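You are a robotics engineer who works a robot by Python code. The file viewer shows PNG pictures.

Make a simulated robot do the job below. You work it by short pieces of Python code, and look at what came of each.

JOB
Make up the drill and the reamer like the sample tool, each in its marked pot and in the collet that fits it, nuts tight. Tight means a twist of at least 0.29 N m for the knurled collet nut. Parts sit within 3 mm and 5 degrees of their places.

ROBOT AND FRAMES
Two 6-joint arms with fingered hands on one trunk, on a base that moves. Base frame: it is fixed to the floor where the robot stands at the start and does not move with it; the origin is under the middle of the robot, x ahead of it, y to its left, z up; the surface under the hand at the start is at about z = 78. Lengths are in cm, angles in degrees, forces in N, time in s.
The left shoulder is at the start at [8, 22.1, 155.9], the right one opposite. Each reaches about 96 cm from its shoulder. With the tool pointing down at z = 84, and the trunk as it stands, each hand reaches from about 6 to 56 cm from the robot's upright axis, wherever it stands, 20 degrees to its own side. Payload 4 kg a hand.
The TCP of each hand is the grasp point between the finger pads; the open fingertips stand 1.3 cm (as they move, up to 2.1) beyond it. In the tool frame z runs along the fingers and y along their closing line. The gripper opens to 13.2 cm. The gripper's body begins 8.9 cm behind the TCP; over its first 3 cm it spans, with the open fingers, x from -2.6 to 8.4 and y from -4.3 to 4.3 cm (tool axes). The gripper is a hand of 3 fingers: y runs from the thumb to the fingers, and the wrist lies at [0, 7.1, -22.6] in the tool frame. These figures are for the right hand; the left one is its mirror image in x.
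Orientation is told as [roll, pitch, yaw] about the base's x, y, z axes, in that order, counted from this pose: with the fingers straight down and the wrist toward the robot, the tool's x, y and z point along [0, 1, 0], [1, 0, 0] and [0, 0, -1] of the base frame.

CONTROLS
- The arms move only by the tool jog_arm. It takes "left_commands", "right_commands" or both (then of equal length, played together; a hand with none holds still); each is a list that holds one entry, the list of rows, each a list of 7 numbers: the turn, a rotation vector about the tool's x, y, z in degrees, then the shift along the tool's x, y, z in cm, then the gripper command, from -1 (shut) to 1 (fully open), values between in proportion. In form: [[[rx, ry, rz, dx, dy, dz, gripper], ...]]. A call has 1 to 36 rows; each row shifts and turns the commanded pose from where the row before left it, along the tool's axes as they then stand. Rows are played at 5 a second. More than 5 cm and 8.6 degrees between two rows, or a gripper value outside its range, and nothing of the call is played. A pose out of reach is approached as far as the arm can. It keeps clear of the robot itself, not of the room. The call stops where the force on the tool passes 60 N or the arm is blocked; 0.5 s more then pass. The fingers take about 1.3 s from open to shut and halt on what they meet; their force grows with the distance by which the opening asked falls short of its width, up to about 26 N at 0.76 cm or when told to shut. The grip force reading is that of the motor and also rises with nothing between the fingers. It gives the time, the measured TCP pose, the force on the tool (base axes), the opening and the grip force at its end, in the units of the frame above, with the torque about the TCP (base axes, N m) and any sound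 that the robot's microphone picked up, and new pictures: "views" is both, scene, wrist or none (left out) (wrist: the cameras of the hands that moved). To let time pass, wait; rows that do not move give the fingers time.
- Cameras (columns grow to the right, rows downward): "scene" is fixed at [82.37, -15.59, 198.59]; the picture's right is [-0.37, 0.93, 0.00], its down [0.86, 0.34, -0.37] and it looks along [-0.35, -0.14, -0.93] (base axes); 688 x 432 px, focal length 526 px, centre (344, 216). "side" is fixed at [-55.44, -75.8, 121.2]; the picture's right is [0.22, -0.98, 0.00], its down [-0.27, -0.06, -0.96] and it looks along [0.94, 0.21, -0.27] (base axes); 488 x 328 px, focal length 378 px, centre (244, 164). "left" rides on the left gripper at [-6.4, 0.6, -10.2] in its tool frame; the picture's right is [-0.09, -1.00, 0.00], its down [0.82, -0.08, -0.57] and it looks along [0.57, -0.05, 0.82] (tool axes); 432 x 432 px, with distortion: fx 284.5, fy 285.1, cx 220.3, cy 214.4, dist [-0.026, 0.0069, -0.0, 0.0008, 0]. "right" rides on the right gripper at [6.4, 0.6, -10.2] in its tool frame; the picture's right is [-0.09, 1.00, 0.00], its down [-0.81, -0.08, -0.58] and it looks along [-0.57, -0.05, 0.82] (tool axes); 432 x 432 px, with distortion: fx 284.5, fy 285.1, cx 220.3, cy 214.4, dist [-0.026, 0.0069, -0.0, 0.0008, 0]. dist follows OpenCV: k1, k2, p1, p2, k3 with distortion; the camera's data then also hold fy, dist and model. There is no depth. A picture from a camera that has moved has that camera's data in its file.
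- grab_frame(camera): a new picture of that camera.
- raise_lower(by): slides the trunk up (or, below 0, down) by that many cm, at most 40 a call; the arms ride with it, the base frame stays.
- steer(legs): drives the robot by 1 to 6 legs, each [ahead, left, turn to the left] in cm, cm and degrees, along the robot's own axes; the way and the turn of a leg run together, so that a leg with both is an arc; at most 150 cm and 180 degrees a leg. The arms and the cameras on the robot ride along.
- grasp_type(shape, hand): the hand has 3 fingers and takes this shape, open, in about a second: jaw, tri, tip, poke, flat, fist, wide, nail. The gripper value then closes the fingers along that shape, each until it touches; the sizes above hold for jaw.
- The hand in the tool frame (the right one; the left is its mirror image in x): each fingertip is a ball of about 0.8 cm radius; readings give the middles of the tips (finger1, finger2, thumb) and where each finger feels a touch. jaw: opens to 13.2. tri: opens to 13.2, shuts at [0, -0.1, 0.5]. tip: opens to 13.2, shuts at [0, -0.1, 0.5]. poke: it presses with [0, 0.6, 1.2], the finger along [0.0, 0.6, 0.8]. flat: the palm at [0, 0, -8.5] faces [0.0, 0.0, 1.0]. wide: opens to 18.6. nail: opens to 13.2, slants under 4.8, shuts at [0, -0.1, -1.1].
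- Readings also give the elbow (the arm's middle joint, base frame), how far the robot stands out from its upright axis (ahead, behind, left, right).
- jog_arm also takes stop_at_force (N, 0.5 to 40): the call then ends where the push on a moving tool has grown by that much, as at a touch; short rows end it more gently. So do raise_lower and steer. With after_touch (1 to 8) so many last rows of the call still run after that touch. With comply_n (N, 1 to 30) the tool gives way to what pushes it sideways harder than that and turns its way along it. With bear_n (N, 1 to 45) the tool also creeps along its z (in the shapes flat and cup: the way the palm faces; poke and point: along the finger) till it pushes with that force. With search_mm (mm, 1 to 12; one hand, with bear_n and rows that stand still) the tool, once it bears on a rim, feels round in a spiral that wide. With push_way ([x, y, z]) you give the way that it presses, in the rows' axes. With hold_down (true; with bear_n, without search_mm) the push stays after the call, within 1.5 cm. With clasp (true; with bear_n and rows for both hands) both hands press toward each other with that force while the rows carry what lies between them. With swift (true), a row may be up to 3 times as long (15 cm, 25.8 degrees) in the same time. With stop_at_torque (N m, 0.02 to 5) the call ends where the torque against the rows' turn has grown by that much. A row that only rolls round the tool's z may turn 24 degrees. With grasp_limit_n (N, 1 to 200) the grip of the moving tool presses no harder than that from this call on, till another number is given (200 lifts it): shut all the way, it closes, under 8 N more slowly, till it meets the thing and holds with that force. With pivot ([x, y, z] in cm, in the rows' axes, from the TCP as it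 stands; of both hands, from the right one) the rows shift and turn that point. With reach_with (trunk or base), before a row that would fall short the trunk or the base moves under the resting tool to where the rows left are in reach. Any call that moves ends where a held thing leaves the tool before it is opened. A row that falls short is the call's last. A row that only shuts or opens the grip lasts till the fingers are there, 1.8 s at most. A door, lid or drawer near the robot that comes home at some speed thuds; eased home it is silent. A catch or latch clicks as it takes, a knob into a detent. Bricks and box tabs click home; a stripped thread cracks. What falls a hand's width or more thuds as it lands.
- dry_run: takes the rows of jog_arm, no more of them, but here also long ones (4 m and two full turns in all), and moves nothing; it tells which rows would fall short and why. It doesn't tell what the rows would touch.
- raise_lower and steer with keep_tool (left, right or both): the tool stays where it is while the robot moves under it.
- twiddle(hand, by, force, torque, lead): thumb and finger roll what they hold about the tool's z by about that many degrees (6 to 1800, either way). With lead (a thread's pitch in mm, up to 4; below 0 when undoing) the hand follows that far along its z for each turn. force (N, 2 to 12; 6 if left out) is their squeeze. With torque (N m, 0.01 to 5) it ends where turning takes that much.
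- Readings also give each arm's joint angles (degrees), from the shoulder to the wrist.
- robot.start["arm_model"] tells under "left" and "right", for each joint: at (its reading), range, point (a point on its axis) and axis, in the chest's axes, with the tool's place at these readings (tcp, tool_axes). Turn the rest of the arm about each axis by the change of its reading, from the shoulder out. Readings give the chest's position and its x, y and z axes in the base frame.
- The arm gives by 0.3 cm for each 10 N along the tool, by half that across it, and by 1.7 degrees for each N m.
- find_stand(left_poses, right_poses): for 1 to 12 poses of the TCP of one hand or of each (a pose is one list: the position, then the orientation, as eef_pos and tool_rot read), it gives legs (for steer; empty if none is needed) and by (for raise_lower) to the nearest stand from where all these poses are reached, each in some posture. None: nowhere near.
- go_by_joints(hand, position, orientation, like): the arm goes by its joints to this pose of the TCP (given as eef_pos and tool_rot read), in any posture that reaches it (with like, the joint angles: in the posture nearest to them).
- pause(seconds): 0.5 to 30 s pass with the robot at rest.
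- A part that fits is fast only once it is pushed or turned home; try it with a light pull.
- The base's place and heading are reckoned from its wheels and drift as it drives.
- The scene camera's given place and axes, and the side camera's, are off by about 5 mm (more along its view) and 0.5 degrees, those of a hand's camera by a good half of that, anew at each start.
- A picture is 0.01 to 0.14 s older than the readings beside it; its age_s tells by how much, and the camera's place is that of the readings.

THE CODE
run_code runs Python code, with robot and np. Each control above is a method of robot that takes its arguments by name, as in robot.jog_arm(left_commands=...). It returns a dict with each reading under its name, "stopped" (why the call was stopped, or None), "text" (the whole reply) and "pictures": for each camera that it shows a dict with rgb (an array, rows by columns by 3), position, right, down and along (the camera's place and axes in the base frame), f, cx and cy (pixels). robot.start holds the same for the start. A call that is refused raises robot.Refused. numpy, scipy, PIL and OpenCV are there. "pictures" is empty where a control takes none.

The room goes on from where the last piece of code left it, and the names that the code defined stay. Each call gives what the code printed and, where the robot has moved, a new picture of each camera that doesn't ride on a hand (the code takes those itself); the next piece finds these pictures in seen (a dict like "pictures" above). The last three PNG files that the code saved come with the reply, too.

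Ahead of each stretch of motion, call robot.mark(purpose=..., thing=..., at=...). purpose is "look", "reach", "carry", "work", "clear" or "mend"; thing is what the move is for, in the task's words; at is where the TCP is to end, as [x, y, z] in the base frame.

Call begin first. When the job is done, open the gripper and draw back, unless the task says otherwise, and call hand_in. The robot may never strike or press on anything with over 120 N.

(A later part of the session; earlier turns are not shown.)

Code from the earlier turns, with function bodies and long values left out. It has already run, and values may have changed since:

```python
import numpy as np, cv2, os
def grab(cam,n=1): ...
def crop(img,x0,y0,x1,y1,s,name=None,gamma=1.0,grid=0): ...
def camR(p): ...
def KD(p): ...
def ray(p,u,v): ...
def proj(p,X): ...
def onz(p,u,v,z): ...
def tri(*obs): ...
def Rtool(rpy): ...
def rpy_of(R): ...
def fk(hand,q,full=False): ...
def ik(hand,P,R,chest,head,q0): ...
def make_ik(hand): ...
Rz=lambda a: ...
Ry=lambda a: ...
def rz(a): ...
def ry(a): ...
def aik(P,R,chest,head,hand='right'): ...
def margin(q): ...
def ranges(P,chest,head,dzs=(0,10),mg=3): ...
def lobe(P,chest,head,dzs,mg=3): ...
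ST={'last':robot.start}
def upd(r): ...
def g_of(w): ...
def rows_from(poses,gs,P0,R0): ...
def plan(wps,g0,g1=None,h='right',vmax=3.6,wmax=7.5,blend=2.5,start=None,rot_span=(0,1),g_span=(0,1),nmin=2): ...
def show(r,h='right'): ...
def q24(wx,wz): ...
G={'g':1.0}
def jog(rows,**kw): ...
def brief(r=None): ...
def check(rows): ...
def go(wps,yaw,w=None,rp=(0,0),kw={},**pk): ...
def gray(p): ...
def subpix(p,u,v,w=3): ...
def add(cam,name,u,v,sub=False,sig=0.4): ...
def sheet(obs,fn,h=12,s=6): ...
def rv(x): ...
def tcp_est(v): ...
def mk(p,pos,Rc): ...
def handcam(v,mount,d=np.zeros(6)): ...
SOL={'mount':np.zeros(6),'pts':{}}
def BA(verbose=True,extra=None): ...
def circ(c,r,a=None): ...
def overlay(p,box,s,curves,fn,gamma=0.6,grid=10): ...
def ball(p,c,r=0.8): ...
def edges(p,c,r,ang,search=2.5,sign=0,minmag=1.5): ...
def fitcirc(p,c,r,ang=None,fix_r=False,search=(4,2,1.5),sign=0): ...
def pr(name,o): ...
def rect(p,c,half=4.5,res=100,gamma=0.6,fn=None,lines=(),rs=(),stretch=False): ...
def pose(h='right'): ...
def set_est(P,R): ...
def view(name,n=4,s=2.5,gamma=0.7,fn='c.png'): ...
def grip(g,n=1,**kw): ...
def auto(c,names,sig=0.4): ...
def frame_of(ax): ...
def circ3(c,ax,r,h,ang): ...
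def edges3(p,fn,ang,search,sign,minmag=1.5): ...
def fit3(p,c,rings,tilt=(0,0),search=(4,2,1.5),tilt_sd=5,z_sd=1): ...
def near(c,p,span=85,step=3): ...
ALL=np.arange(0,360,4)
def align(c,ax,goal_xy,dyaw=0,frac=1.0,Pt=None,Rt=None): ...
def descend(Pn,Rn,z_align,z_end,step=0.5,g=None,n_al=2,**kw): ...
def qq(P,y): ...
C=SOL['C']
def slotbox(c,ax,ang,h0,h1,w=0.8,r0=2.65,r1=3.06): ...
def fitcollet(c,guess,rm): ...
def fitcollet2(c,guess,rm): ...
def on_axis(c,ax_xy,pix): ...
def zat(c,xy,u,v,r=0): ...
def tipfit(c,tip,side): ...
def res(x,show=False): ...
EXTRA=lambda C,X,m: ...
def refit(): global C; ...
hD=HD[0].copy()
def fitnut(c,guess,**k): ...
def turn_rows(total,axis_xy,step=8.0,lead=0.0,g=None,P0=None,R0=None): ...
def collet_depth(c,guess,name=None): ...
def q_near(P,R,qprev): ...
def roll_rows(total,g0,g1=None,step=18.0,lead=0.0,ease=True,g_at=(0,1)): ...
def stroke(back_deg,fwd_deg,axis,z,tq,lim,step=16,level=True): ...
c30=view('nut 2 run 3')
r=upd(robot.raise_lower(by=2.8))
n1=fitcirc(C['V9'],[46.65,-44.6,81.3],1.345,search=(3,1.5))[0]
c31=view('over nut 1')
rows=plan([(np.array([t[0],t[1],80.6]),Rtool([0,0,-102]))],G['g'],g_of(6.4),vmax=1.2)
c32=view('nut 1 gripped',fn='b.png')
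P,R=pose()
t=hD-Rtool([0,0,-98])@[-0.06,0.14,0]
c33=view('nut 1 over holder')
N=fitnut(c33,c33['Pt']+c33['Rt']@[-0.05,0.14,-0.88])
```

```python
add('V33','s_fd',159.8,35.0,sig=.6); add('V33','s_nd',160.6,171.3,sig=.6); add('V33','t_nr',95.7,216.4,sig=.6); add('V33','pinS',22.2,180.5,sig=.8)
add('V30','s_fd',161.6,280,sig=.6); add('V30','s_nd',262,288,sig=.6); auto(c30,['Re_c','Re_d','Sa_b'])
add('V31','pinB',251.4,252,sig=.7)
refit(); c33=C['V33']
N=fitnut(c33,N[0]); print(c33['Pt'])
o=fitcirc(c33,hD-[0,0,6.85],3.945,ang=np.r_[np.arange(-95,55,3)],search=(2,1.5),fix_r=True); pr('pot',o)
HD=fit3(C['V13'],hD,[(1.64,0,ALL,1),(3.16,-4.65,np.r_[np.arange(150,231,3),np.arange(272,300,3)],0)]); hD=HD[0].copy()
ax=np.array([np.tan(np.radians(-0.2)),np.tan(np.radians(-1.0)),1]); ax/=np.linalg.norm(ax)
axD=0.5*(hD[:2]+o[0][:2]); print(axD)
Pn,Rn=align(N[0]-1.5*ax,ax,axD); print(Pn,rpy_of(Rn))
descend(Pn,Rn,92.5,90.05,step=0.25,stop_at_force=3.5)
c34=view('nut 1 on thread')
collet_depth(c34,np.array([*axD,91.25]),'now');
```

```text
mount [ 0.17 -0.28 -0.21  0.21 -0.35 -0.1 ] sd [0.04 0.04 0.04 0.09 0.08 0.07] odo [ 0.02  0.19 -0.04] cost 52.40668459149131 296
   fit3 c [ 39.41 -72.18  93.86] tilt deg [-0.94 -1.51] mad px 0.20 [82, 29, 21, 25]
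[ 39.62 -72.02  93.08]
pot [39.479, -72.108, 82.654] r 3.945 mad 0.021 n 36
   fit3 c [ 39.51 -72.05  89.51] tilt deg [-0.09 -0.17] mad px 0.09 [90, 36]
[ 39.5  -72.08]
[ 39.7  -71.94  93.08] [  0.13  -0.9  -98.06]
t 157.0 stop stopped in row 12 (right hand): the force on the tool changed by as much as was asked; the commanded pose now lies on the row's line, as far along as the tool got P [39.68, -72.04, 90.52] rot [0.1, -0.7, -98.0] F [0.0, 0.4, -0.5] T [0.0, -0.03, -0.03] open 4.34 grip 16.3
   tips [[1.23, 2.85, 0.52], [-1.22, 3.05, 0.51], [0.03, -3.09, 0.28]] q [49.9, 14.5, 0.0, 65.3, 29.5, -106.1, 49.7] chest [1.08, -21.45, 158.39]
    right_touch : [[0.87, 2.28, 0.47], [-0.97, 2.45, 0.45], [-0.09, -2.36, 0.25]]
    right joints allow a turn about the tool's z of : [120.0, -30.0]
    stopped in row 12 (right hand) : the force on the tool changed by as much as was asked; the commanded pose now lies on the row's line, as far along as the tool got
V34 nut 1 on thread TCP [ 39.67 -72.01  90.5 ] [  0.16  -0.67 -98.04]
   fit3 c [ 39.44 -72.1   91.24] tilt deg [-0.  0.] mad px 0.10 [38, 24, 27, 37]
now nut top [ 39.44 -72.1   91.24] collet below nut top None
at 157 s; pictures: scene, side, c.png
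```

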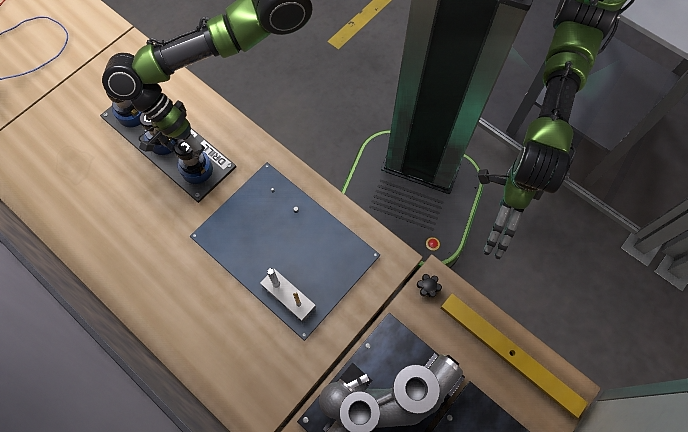

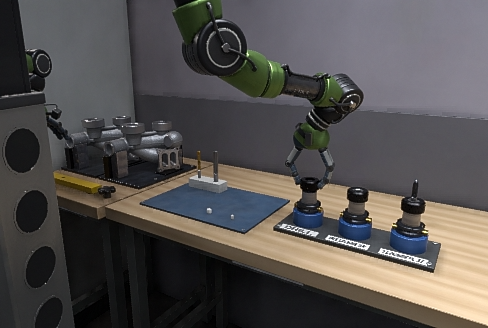

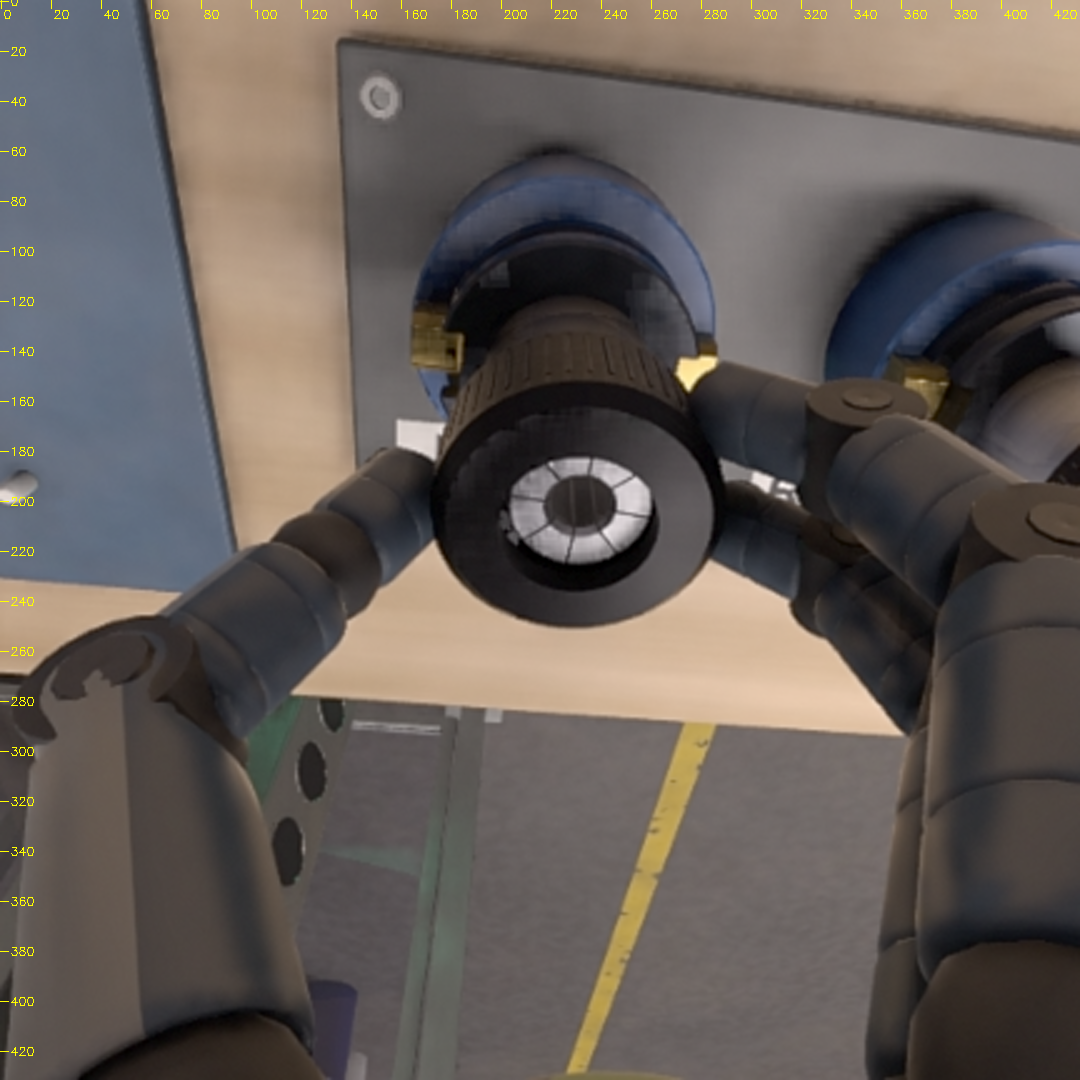

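```python
robot.mark(purpose='work',thing='run the drill\'s collet nut onto its thread',at=[39.55,-72.05,89.8])
P,R=pose()
rows=turn_rows(106,[39.45,-72.11]); assert check(rows)
r=jog(rows,bear_n=4,stop_at_torque=0.15); brief()
tot1=(-98-r['right_tool_rot'][2])%360; print(tot1)
c35=view('nut 1 started')
collet_depth(c35,np.array([*axD,91.2]),'now')
chest=np.array(r['chest position'])
P,R=pose(); y=rpy_of(R)[2]
for z in(89.9,89.7):
    rows=rows_from([(np.array([axD[0],axD[1],z]),Rtool([0,0,y+4]))],[0],P,R)+roll_rows(-316,0,step=20)
    print(z,robot.dry_run(right_commands=[rows])['text'][:300])
```

```text
t 160.5 stop None P [39.34, -72.4, 90.46] rot [0.4, -0.4, 156.0] F [1.6, -1.9, 3.3] T [0.0, -0.02, 0.03] open 4.34 grip 15.5
   tips [[1.23, 2.85, 0.52], [-1.22, 3.05, 0.51], [0.03, -3.09, 0.28]] q [46.9, -2.6, 0.0, 86.1, 19.0, -47.8, 148.6] chest [0.84, -21.22, 158.4]
    right_touch : [[0.92, 2.3, 0.46], [-0.93, 2.39, 0.54], [-0.12, -2.44, 0.34]]
    right joints allow a turn about the tool's z of : [10.0, -140.0]
106.0
V35 nut 1 started TCP [ 39.43 -72.35  90.49] [  0.39  -0.5  155.97]
   fit3 c [ 39.41 -72.11  91.3 ] tilt deg [0.   0.86] mad px 0.11 [40, 28, 27, 35]
now nut top [ 39.41 -72.11  91.3 ] collet below nut top (np.float64(0.6637545802929704), np.float64(0.011793658553027053), 18)
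89.9 every row is in reach
right fingertips at the last pose, as now bent (base frame): [[37.1, -70.1, 89.3], [39.2, -68.8, 89.3], [40.8, -74.8, 89.5]]
89.7 every row is in reach
right fingertips at the last pose, as now bent (base frame): [[37.1, -70.1, 89.1], [39.2, -68.8, 89.1], [40.8, -74.8, 89.3]]
at 160 s; pictures: scene, side, c.png
```

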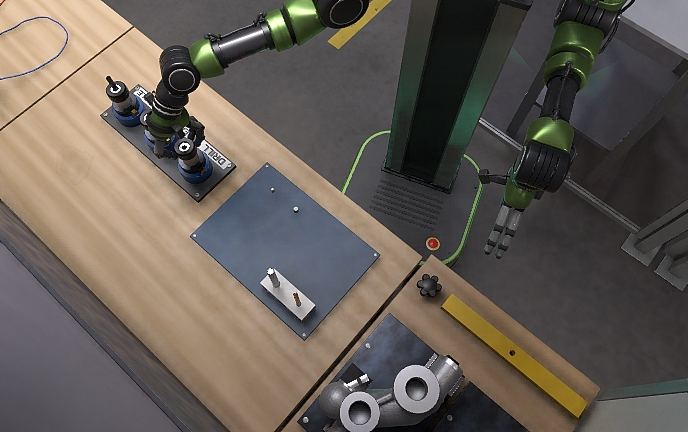

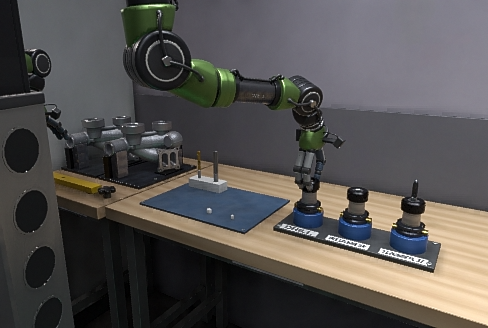

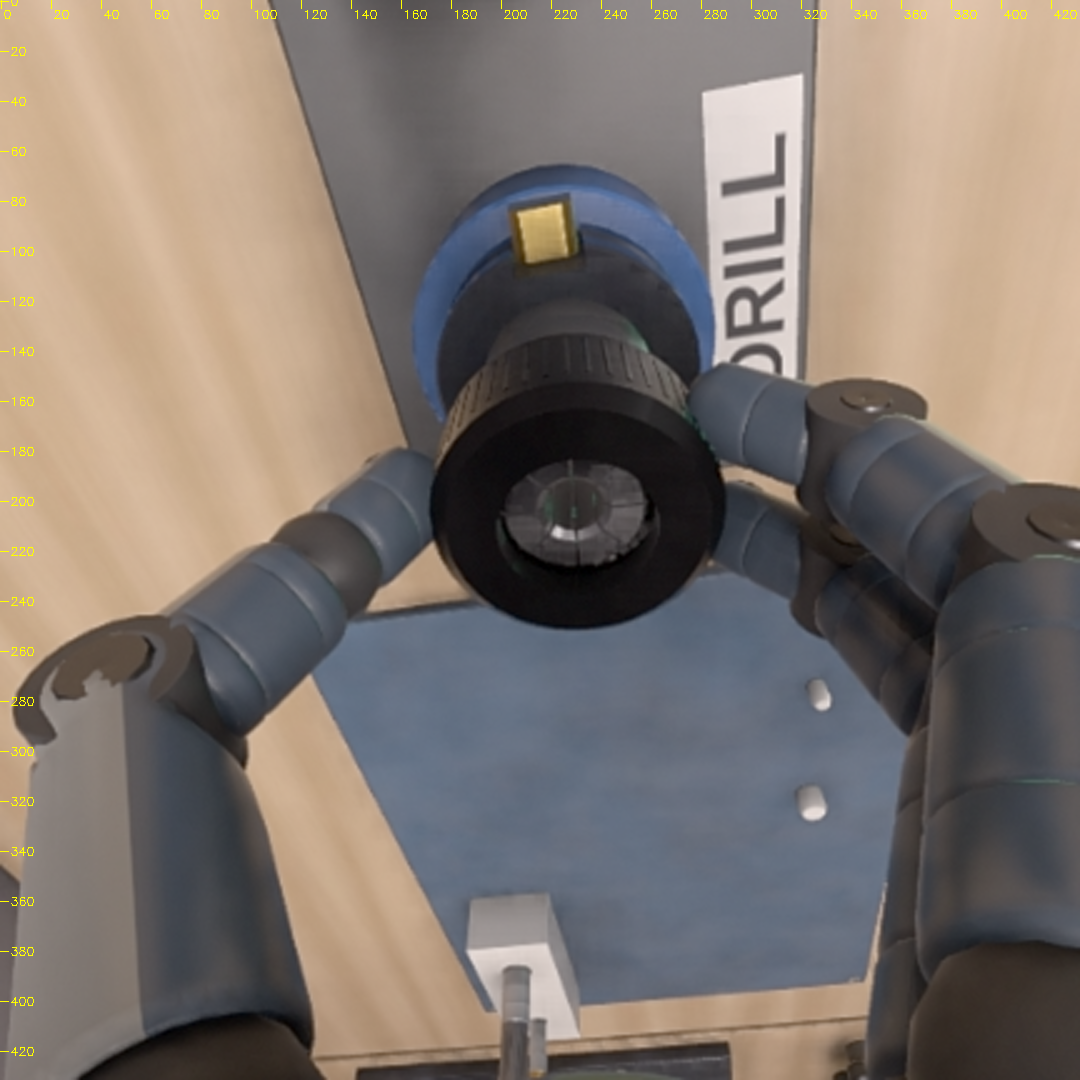

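```python
axD=np.array([39.48,-72.09])
tot1+=stroke(320,320,axD,89.92,0.12,12,step=16)
c36=view('nut 1 run 1')
collet_depth(c36,np.array([*axD,91.1]),'now'); print(tot1)
```

```text
t 167.1 stop None P [39.43, -72.03, 89.8] rot [0.1, -0.3, 116.1] F [0.7, -0.4, 0.1] T [0.02, 0.03, 0.05] open 4.43 grip 11.6
   tips [[1.2, 2.91, 0.51], [-1.2, 2.79, 0.5], [0.04, -3.1, 0.31]] q [39.1, -2.5, 0.0, 84.8, -21.5, -47.3, -145.5] chest [0.94, -21.32, 158.46]
    right_touch : [[0.88, 2.39, 0.53], [-0.98, 2.24, 0.49], [0.14, -2.53, 0.3]]
    right joints allow a turn about the tool's z of : [330.0, -10.0]
t 171.9 stop None P [39.45, -72.04, 89.64] rot [-0.2, -0.3, 156.2] F [1.7, 0.8, 2.3] T [-0.02, -0.01, 0.05] open 4.35 grip 11.6
   tips [[1.21, 2.82, 0.47], [-1.2, 2.79, 0.5], [0.04, -3.1, 0.31]] q [47.0, -2.6, 0.0, 84.6, 20.5, -46.5, 147.4] chest [0.93, -21.27, 158.46]
    right_touch : [[0.88, 2.29, 0.51], [-0.99, 2.32, 0.45], [0.12, -2.49, 0.28]]
    right joints allow a turn about the tool's z of : [10.0, -330.0]
turned 319.9
V36 nut 1 run 1 TCP [ 39.5  -71.98  89.62] [ -0.18  -0.32 156.22]
   fit3 c [ 39.48 -72.    91.15] tilt deg [0.01 0.87] mad px 0.11 [40, 29, 27, 36]
now nut top [ 39.48 -72.    91.15] collet below nut top (np.float64(0.5652367115538062), np.float64(0.011182284425264255), 20)
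425.9
at 172 s; pictures: scene, side, c.png
```

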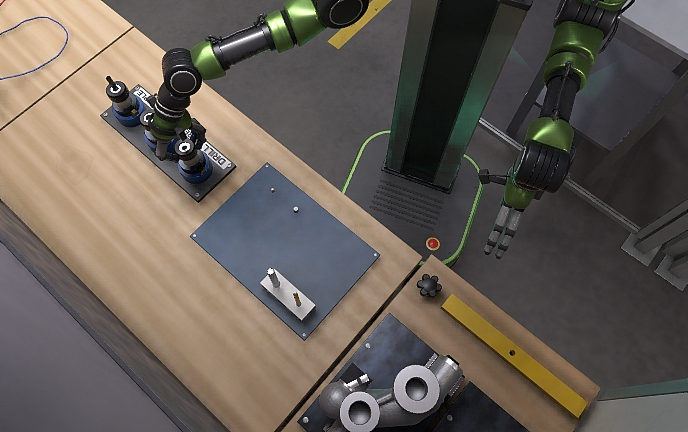

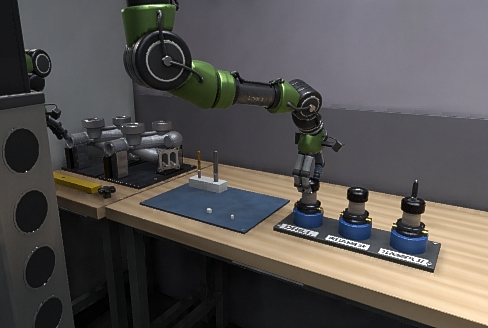

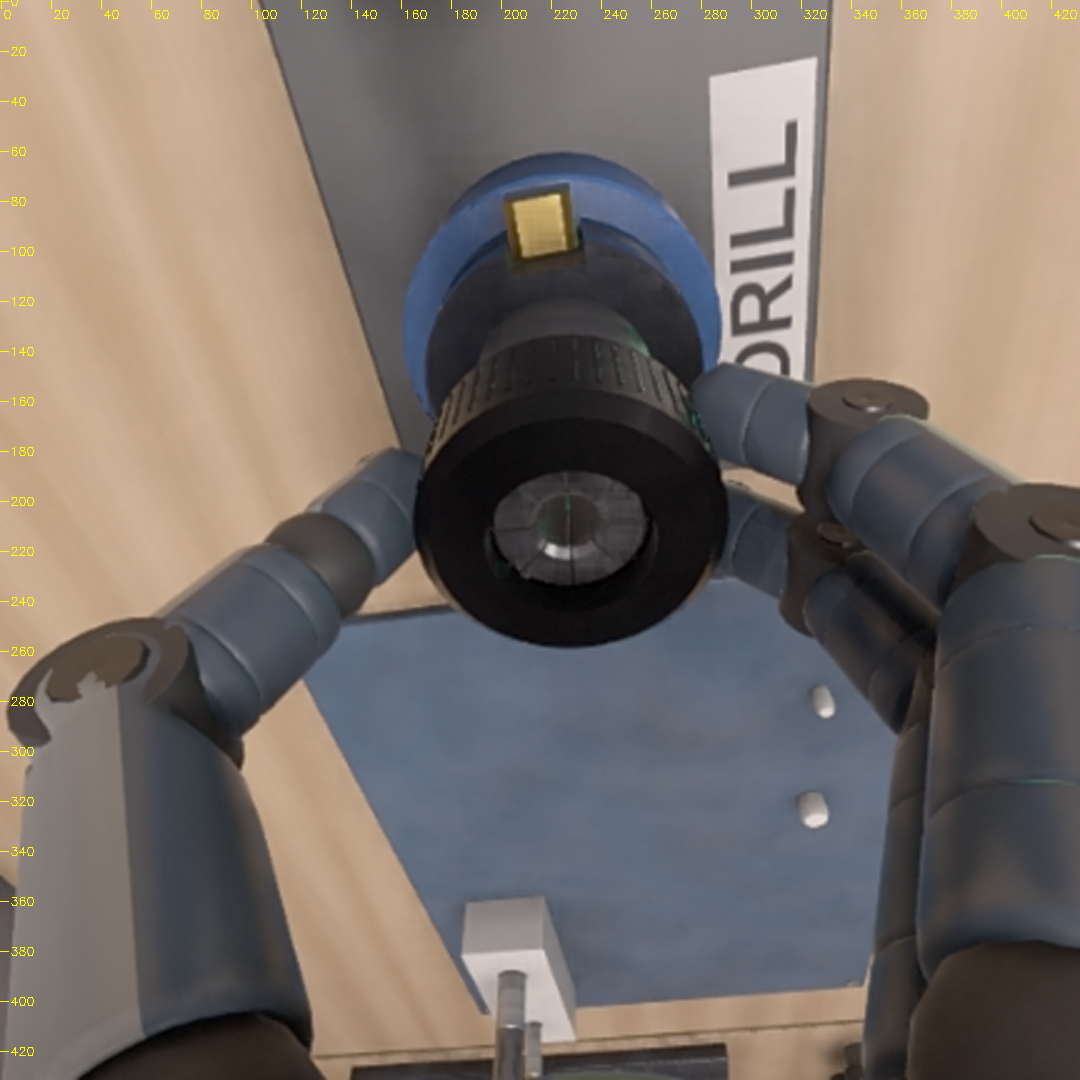

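```python
tot1+=stroke(326,326,axD,89.85,0.12,12,step=16)
c37=view('nut 1 run 2',fn=None)
N_,b=collet_depth(c37,np.array([*axD,91.0]),'now'); print(tot1)
if ST['last']['stopped'] is None:
    tot1+=stroke(326,326,axD,89.75,0.1,12,step=16)
    c38=view('nut 1 run 3')
    N_,b=collet_depth(c38,np.array([*axD,90.9]),'now'); print(tot1)
```

```text
t 178.5 stop None P [39.45, -72.23, 89.88] rot [0.2, 0.3, 122.1] F [-0.4, -0.2, 0.3] T [0.02, -0.04, -0.03] open 4.38 grip 12.1
   tips [[1.19, 2.93, 0.51], [-1.26, 2.97, 0.54], [-0.01, -3.08, 0.44]] q [40.3, -3.1, 0.0, 85.4, -16.4, -44.5, -154.6] chest [0.91, -21.3, 158.46]
    right_touch : [[0.96, 2.27, 0.5], [-0.94, 2.52, 0.46], [-0.07, -2.37, 0.32]]
    right joints allow a turn about the tool's z of : [340.0, -10.0]
t 183.6 stop None P [39.59, -72.21, 89.7] rot [0.2, 0.2, 156.2] F [1.4, -0.9, 1.2] T [0.0, 0.01, 0.06] open 4.27 grip 12.3
   tips [[1.28, 2.82, 0.51], [-1.24, 2.89, 0.5], [-0.01, -3.08, 0.44]] q [47.0, -2.7, 0.0, 84.7, 20.5, -45.9, 147.2] chest [0.91, -21.27, 158.46]
    right_touch : [[0.99, 2.24, 0.53], [-0.88, 2.44, 0.56], [-0.03, -2.44, 0.38]]
    right joints allow a turn about the tool's z of : [10.0, -330.0]
turned 325.9
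V37 nut 1 run 2 TCP [ 39.59 -72.17  89.66] [  0.23   0.21 156.1 ]
   fit3 c [ 39.56 -72.09  91.01] tilt deg [0.   0.86] mad px 0.13 [39, 27, 27, 36]
now nut top [ 39.56 -72.09  91.01] collet below nut top (np.float64(0.4018140622712399), np.float64(0.01063307874134689), 20)
751.8
t 190.6 stop None P [39.43, -72.14, 89.75] rot [0.0, -0.1, 122.1] F [0.7, -2.2, -0.2] T [0.02, 0.01, 0.05] open 4.48 grip 12.6
   tips [[1.28, 2.82, 0.51], [-1.21, 2.75, 0.51], [0.04, -3.14, 0.36]] q [40.4, -3.1, 0.0, 85.2, -15.9, -44.6, -155.0] chest [0.93, -21.31, 158.46]
    right_touch : [[0.83, 2.31, 0.51], [-1.02, 2.34, 0.48], [-0.01, -2.51, 0.33]]
    right joints allow a turn about the tool's z of : [340.0, -10.0]
t 195.6 stop None P [39.43, -72.15, 89.48] rot [-0.5, 0.0, 156.1] F [2.1, -3.5, 1.2] T [-0.04, -0.01, 0.05] open 4.37 grip 12.5
   tips [[1.23, 2.72, 0.52], [-1.21, 2.76, 0.48], [0.02, -3.2, 0.29]] q [47.3, -2.7, 0.0, 84.6, 21.1, -46.3, 147.0] chest [0.94, -21.37, 158.46]
    right_touch : [[0.89, 2.22, 0.56], [-0.97, 2.12, 0.51], [0.04, -2.61, 0.3]]
    right joints allow a turn about the tool's z of : [10.0, -330.0]
turned 326.0
V38 nut 1 run 3 TCP [ 39.41 -72.12  89.46] [ -0.43  -0.03 156.06]
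   fit3 c [ 39.47 -72.1   90.79] tilt deg [0.   0.88] mad px 0.18 [41, 30, 27, 34]
now nut top [ 39.47 -72.1   90.79] collet below nut top (np.float64(0.26247185025548475), np.float64(0.006466112486597231), 21)
1077.8
at 196 s; pictures: scene, side, c.png
```

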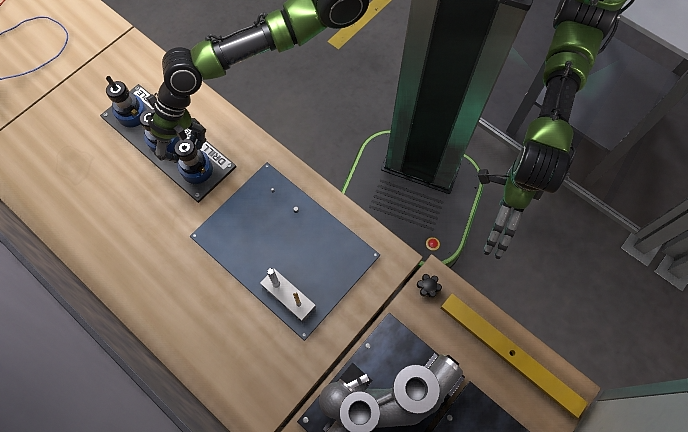

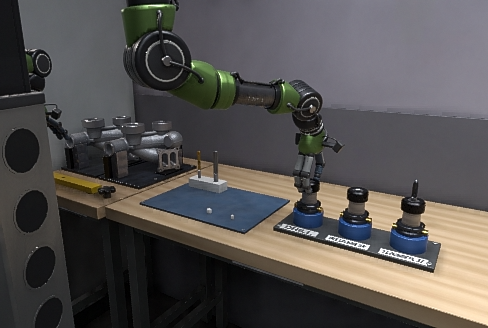

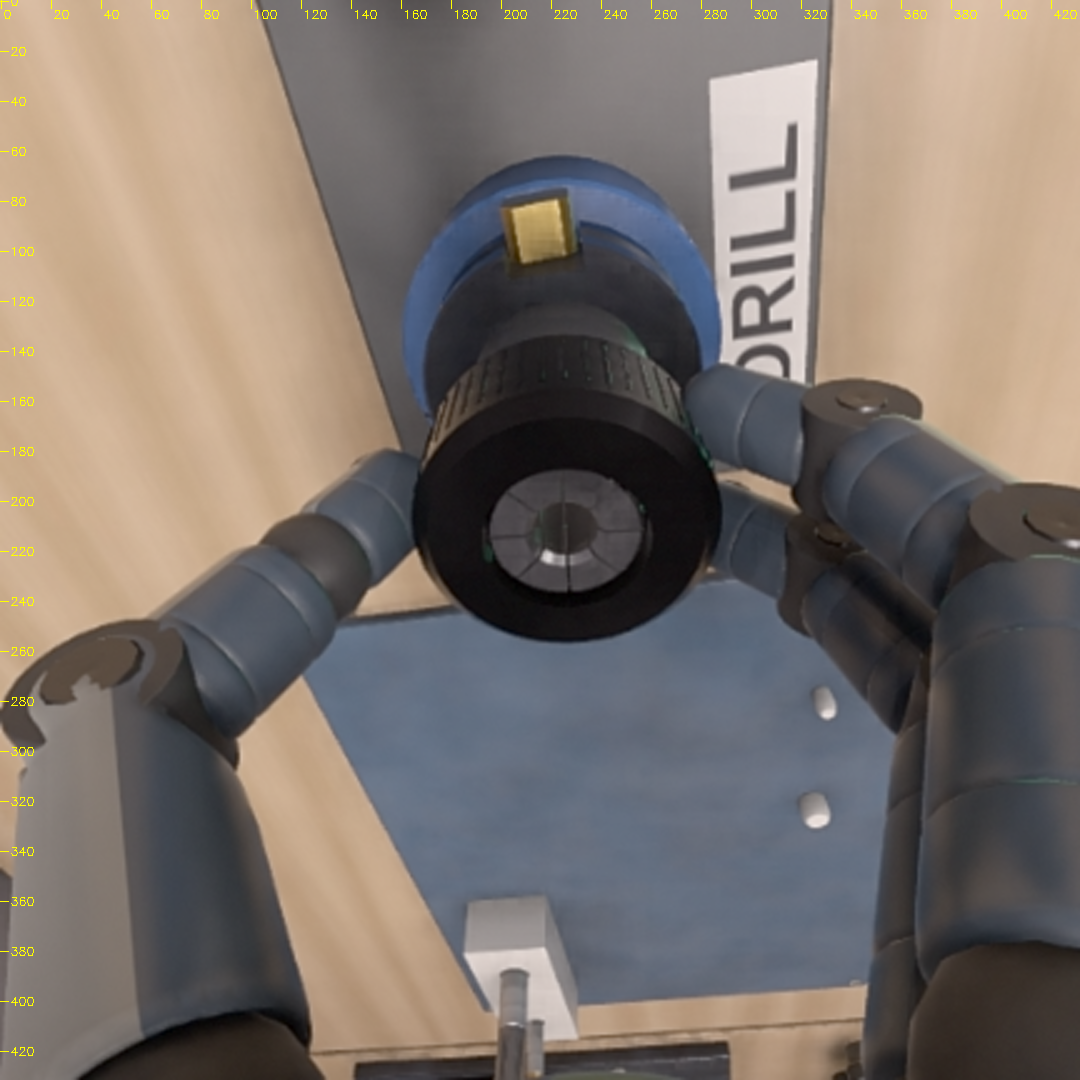

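```python
tot1+=stroke(240,240,axD,89.75,0.08,12,step=14)
c39=view('nut 1 run 4')
N_,b=collet_depth(c39,np.array([*axD,90.75]),'now'); print(tot1)
print({k:SOL['pts'][k] for k in['reamtop','reamfoot','drilltop','drillfoot']})
for y in(-120,-135,-150): print(' tools',y,qq([62.2,-34,89.3],y),qq([59.84,-40.55,90.5],y),qq([59.84,-40.55,95],y),qq([35.3,-83.84,104],y),qq([39.52,-72.09,103],y))
```

```text
t 201.8 stop None P [39.38, -72.06, 89.83] rot [0.1, 0.1, 36.2] F [-0.5, 0.7, -0.6] T [-0.03, -0.04, -0.06] open 4.4 grip 12.2
   tips [[1.23, 2.82, 0.56], [-1.24, 2.9, 0.51], [0.05, -3.03, 0.38]] q [34.1, 10.8, 0.0, 68.8, -37.5, -94.4, -68.3] chest [0.95, -21.33, 158.46]
    right_touch : [[1.07, 2.23, 0.47], [-0.95, 2.33, 0.54], [-0.07, -2.41, 0.4]]
    right joints allow a turn about the tool's z of : [250.0, -90.0]
t 206.2 stop None P [39.52, -72.07, 89.66] rot [-0.4, 0.1, 155.9] F [0.2, -3.2, 0.8] T [-0.01, 0.06, 0.05] open 4.29 grip 12.3
   tips [[1.2, 2.76, 0.46], [-1.24, 2.9, 0.51], [0.05, -3.03, 0.38]] q [47.1, -2.7, 0.0, 84.7, 20.9, -46.1, 147.3] chest [0.9, -21.38, 158.33]
    right_touch : [[1.03, 2.32, 0.55], [-0.91, 2.33, 0.43], [-0.1, -2.43, 0.34]]
    right joints allow a turn about the tool's z of : [10.0, -330.0]
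turned 240.3
V39 nut 1 run 4 TCP [ 39.53 -72.09  89.62] [ -0.3    0.1  155.91]
   fit3 c [ 39.46 -72.04  90.75] tilt deg [0.   1.24] mad px 0.19 [40, 28, 27, 35]
now nut top [ 39.46 -72.04  90.75] collet below nut top (np.float64(0.17731841849002694), np.float64(0.011065385853993415), 20)
1318.1
{'reamtop': array([ 59.82, -40.53,  92.23]), 'reamfoot': array([ 59.83, -40.48,  81.85]), 'drilltop': array([ 62.04, -33.93,  91.06]), 'drillfoot': array([ 62.25, -33.89,  81.86])}
 tools -120 [ -3.46  24.03   0.    48.33  40.88 -55.16 104.57] [  4.2   18.1    0.    59.56  40.18 -64.   102.03] [  4.2   15.99   0.    70.33  37.9  -70.73 107.94] [  63.54   22.42    0.     75.94   37.35 -117.56   68.56] [  51.87    9.96    0.     91.87   40.56 -113.     80.84]
 tools -135 [ -4.88  20.93   0.    53.17  34.64 -46.83 121.94] [  2.95  15.18   0.    63.76  35.61 -55.17 117.5 ] [  2.95  13.34   0.    74.02  32.72 -62.14 123.03] [  64.46   19.67    0.     80.06   40.29 -109.87   81.32] [  52.48    7.23    0.     95.35   41.28 -104.33   92.57]
 tools -150 [ -6.74  18.91   0.    56.23  23.36 -39.75 143.45] [  1.17  13.05   0.    66.73  26.95 -47.24 136.15] [  1.17  11.36   0.    76.69  24.06 -54.7  140.73] [  64.9    16.76    0.     84.27   40.96 -101.5    93.47] [ 52.48   4.43   0.    98.77  39.91 -95.25 104.23]
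at 206 s; pictures: scene, side, c.png
```

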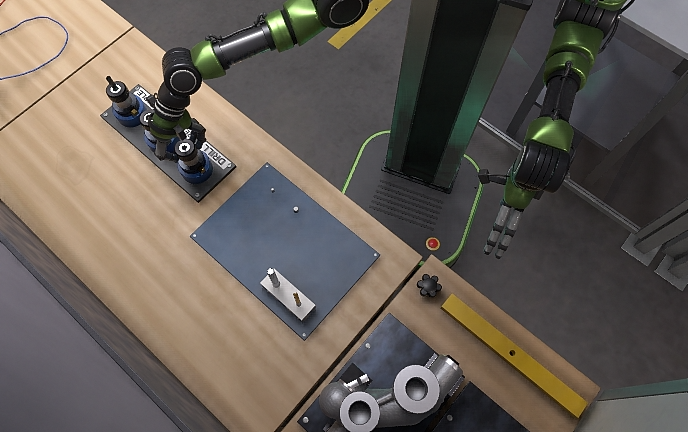

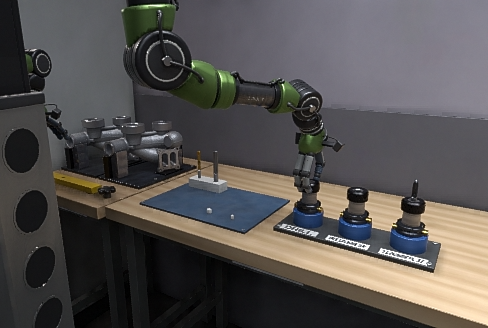

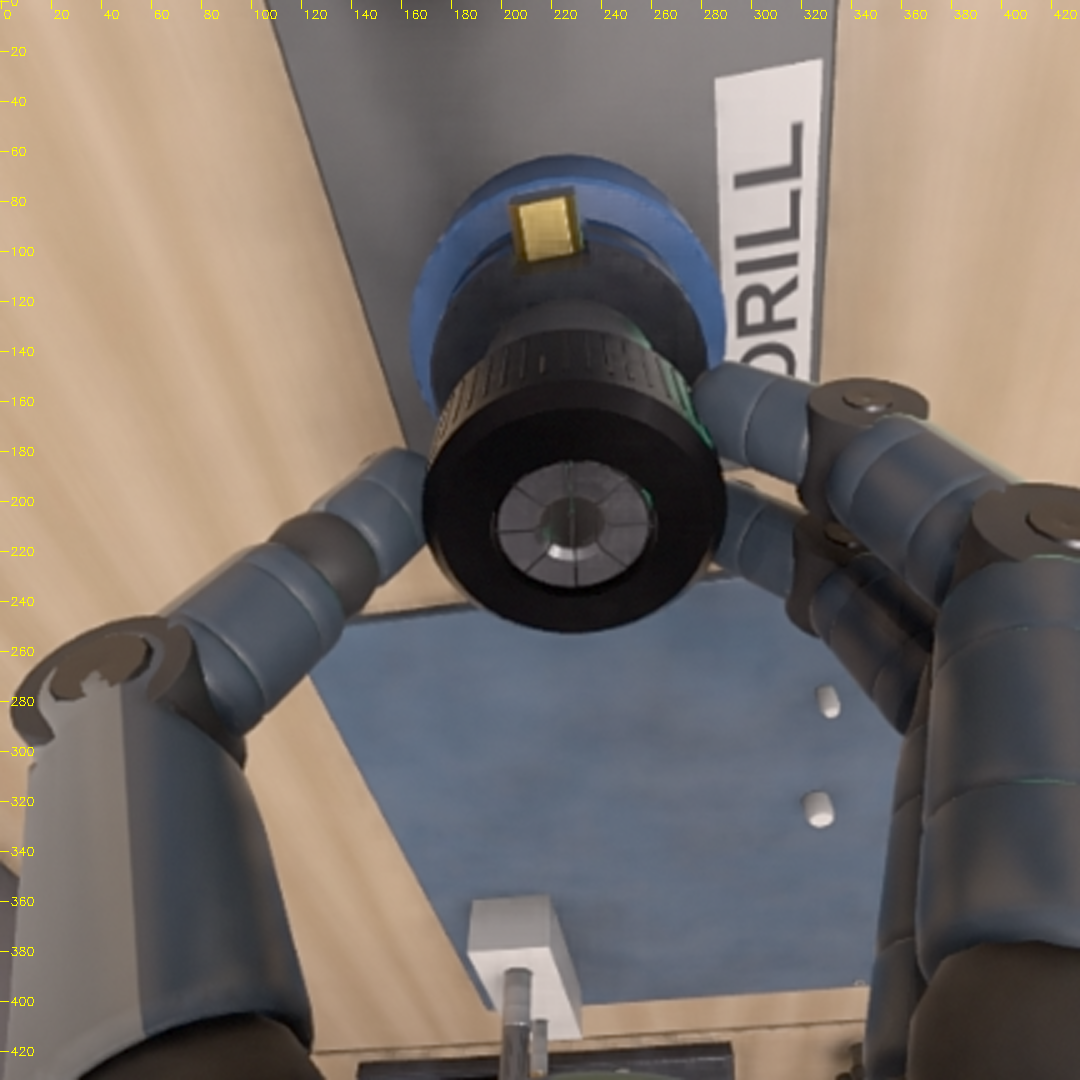

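```python
robot.mark(purpose='clear',thing='drill\'s collet nut',at=[39.5,-72.1,93.5])
grip(g_of(6.4))
rm=np.array([59.83,-40.5,92.23])
robot.mark(purpose='reach',thing='reamer',at=[60.0,-40.3,87.9])
P,R=pose(); t=rm-Rtool([0,0,-145])@[-0.08,0.3,0]
go([[P[0],P[1],94.0],[t[0]-2,t[1]-3.5,95.8],[t[0],t[1],94.6]],-145,w=3.8,blend=2.5,rot_span=(0.1,0.9),g_span=(0.25,0.8),vmax=3.2)
c40=view('over reamer')
```

```text
t 208.0 stop None P [39.32, -72.12, 89.59] rot [0.1, 0.1, 156.2] F [0.1, 0.8, 1.1] T [0.0, 0.01, 0.02] open 6.34 grip 0.1
   tips [[1.22, 3.89, 0.51], [-1.16, 3.91, 0.52], [0.05, -4.01, 0.41]] q [47.2, -2.8, 0.0, 84.7, 20.7, -46.1, 146.9] chest [0.91, -21.33, 158.33]
    right_mean force : [-0.09, -0.99, 0.47]
    right joints allow a turn about the tool's z of : [10.0, -330.0]
t 211.5 stop None P [60.32, -40.21, 94.48] rot [0.2, -0.2, -144.8] F [-0.3, -0.2, 0.1] T [0.02, 0.04, -0.07] open 3.84 grip 0.1
   tips [[1.18, 2.59, 0.5], [-1.24, 2.74, 0.48], [-0.02, -2.73, 0.4]] q [1.1, 12.0, 0.0, 75.5, 26.8, -56.4, 134.8] chest [1.07, -21.22, 158.42]
    right joints allow a turn about the tool's z of : [20.0, -320.0]
V40 over reamer TCP [ 60.3  -40.24  94.5 ] [   0.21   -0.25 -144.78]
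at 212 s; pictures: scene, side, c.png
```

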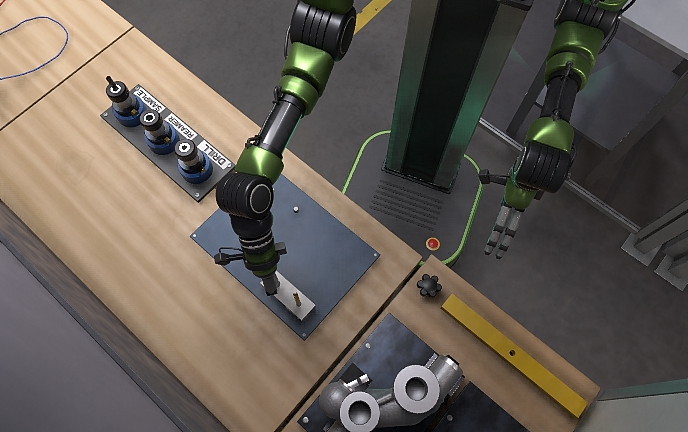

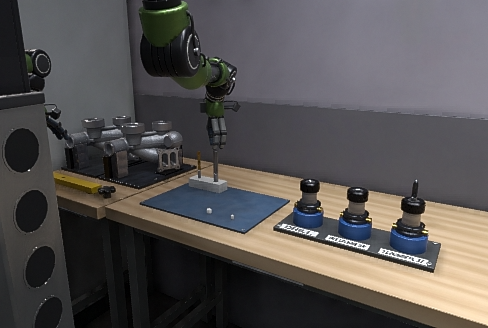

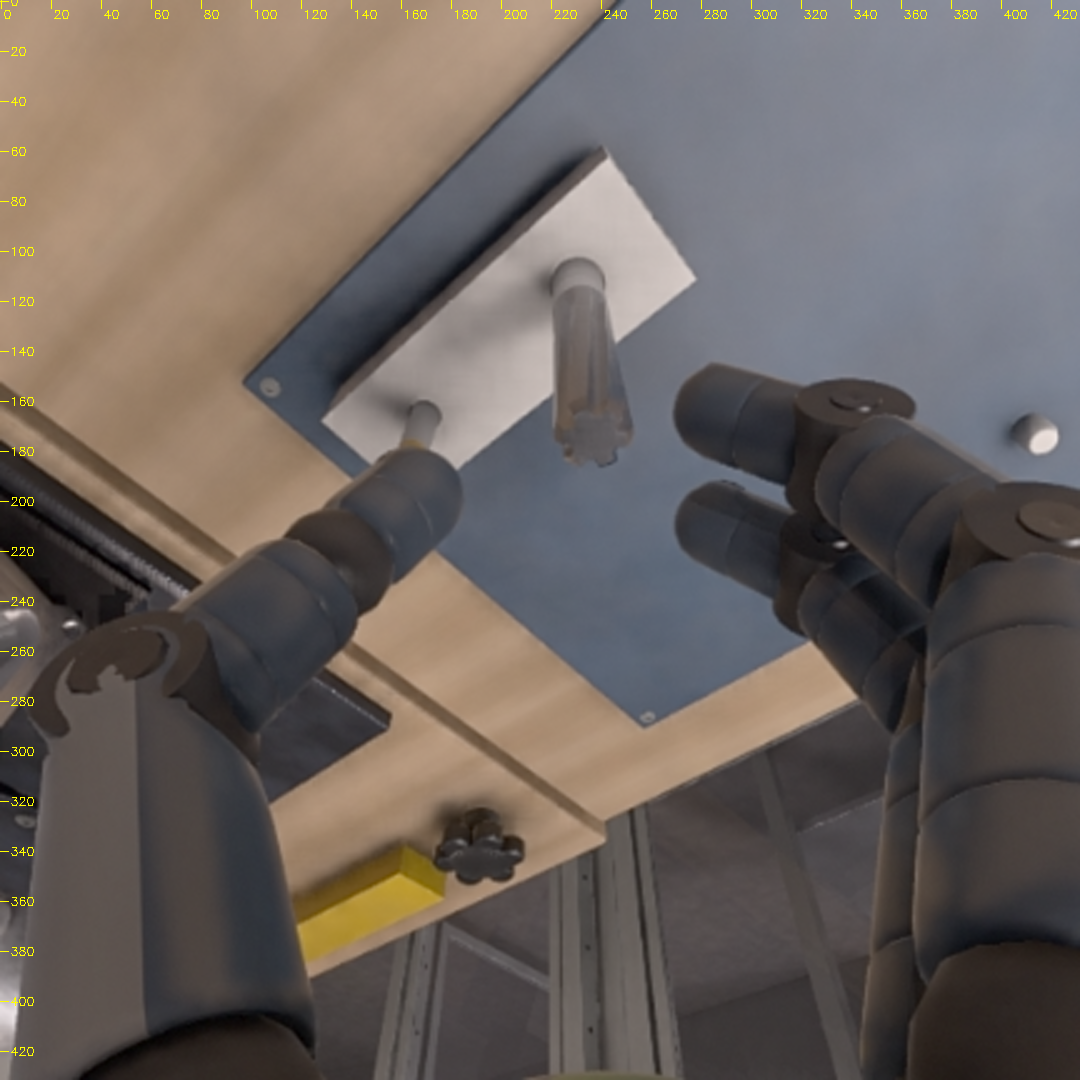

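```python
auto(c40,['blk_a','blk_b','blk_d']); add('V40','pinB',417,175,sig=.7); add('V40','reamtop',236.8,172.3,sig=.6); add('V40','reamfoot',230.4,112.5,sig=.7); add('V40','drillfoot',169.3,165.3,sig=.7)
refit(); c40=C['V40']
print({k:SOL['pts'][k] for k in['reamtop','reamfoot','drilltop','drillfoot']},c40['Pt'])
rt,rf=SOL['pts']['reamtop'],SOL['pts']['reamfoot']
overlay(c40,(150,90,290,200),8,[circ(rt,0.8),circ(rf,0.85),circ(rf+(rt-rf)*0.28,0.8),circ(SOL['pts']['drillfoot'],0.55)],'a.png',gamma=0.7)
```

```text
mount [ 0.16 -0.27 -0.21  0.22 -0.35 -0.09] sd [0.03 0.03 0.04 0.07 0.08 0.06] odo [ 0.03  0.19 -0.05] cost 54.268699762274366 310
{'reamtop': array([ 59.85, -40.54,  92.21]), 'reamfoot': array([ 59.85, -40.51,  81.85]), 'drilltop': array([ 62.05, -33.93,  91.05]), 'drillfoot': array([ 62.22, -33.9 ,  81.86])} [ 60.29 -40.23  94.49]
at 212 s; pictures: a.png
```

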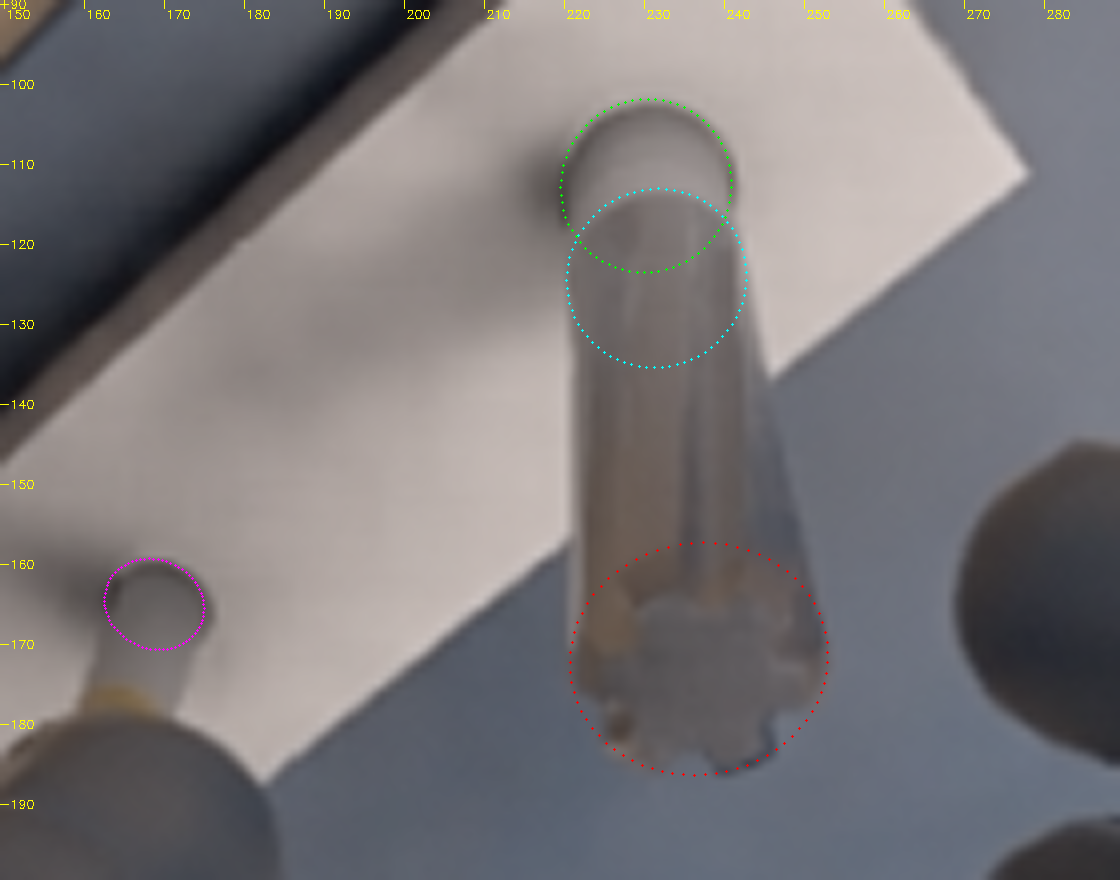

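```python
rm=np.array([59.85,-40.52,92.3]); t=rm-Rtool([0,0,-145])@[-0.08,0.28,0]
go([[t[0],t[1],93.0],[t[0],t[1],87.9]],-145,w=3.5,vmax=1.8,blend=0.7)
c41=view('around reamer',fn='b.png'); print('in tool',c41['Rt'].T@(np.array([59.85,-40.52,87.4])-c41['Pt']))
grip(-1,3,grasp_limit_n=10)
c42=view('reamer gripped')
```

```text
t 213.2 stop None P [59.96, -40.37, 88.02] rot [-0.3, -0.1, -144.9] F [-0.6, 0.4, 0.3] T [0.0, 0.01, -0.03] open 3.51 grip 0.1
   tips [[1.13, 2.59, 0.57], [-1.28, 2.44, 0.47], [-0.06, -2.63, 0.39]] q [1.6, 14.9, 0.0, 59.9, 32.6, -45.9, 126.4] chest [1.06, -21.23, 158.42]
    right joints allow a turn about the tool's z of : [20.0, -70.0]
V41 around reamer TCP [ 60.04 -40.31  87.9 ] [  -0.26   -0.1  -144.9 ]
in tool [0.06 0.28 0.5 ]
t 215.4 stop None P [59.96, -40.37, 88.0] rot [-0.3, -0.1, -144.8] F [0.2, -0.1, 0.2] T [-0.04, 0.04, -0.02] open 0.73 grip 7.7
   tips [[1.21, 1.04, 0.49], [-1.17, 0.99, 0.54], [-0.08, -1.35, 0.31]] q [1.6, 14.9, 0.0, 59.9, 32.7, -45.9, 126.3] chest [1.06, -21.23, 158.42]
    right_mean force : [-0.13, 0.09, 0.16]
    right_touch : [[0.63, 0.58, 0.44], [-0.7, 0.66, 0.61], [-0.03, -0.65, 0.36]]
    right joints allow a turn about the tool's z of : [20.0, -70.0]
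V42 reamer gripped TCP [ 60.04 -40.31  87.88] [  -0.26   -0.09 -144.84]
at 215 s; pictures: scene, side, b.png, c.png
```

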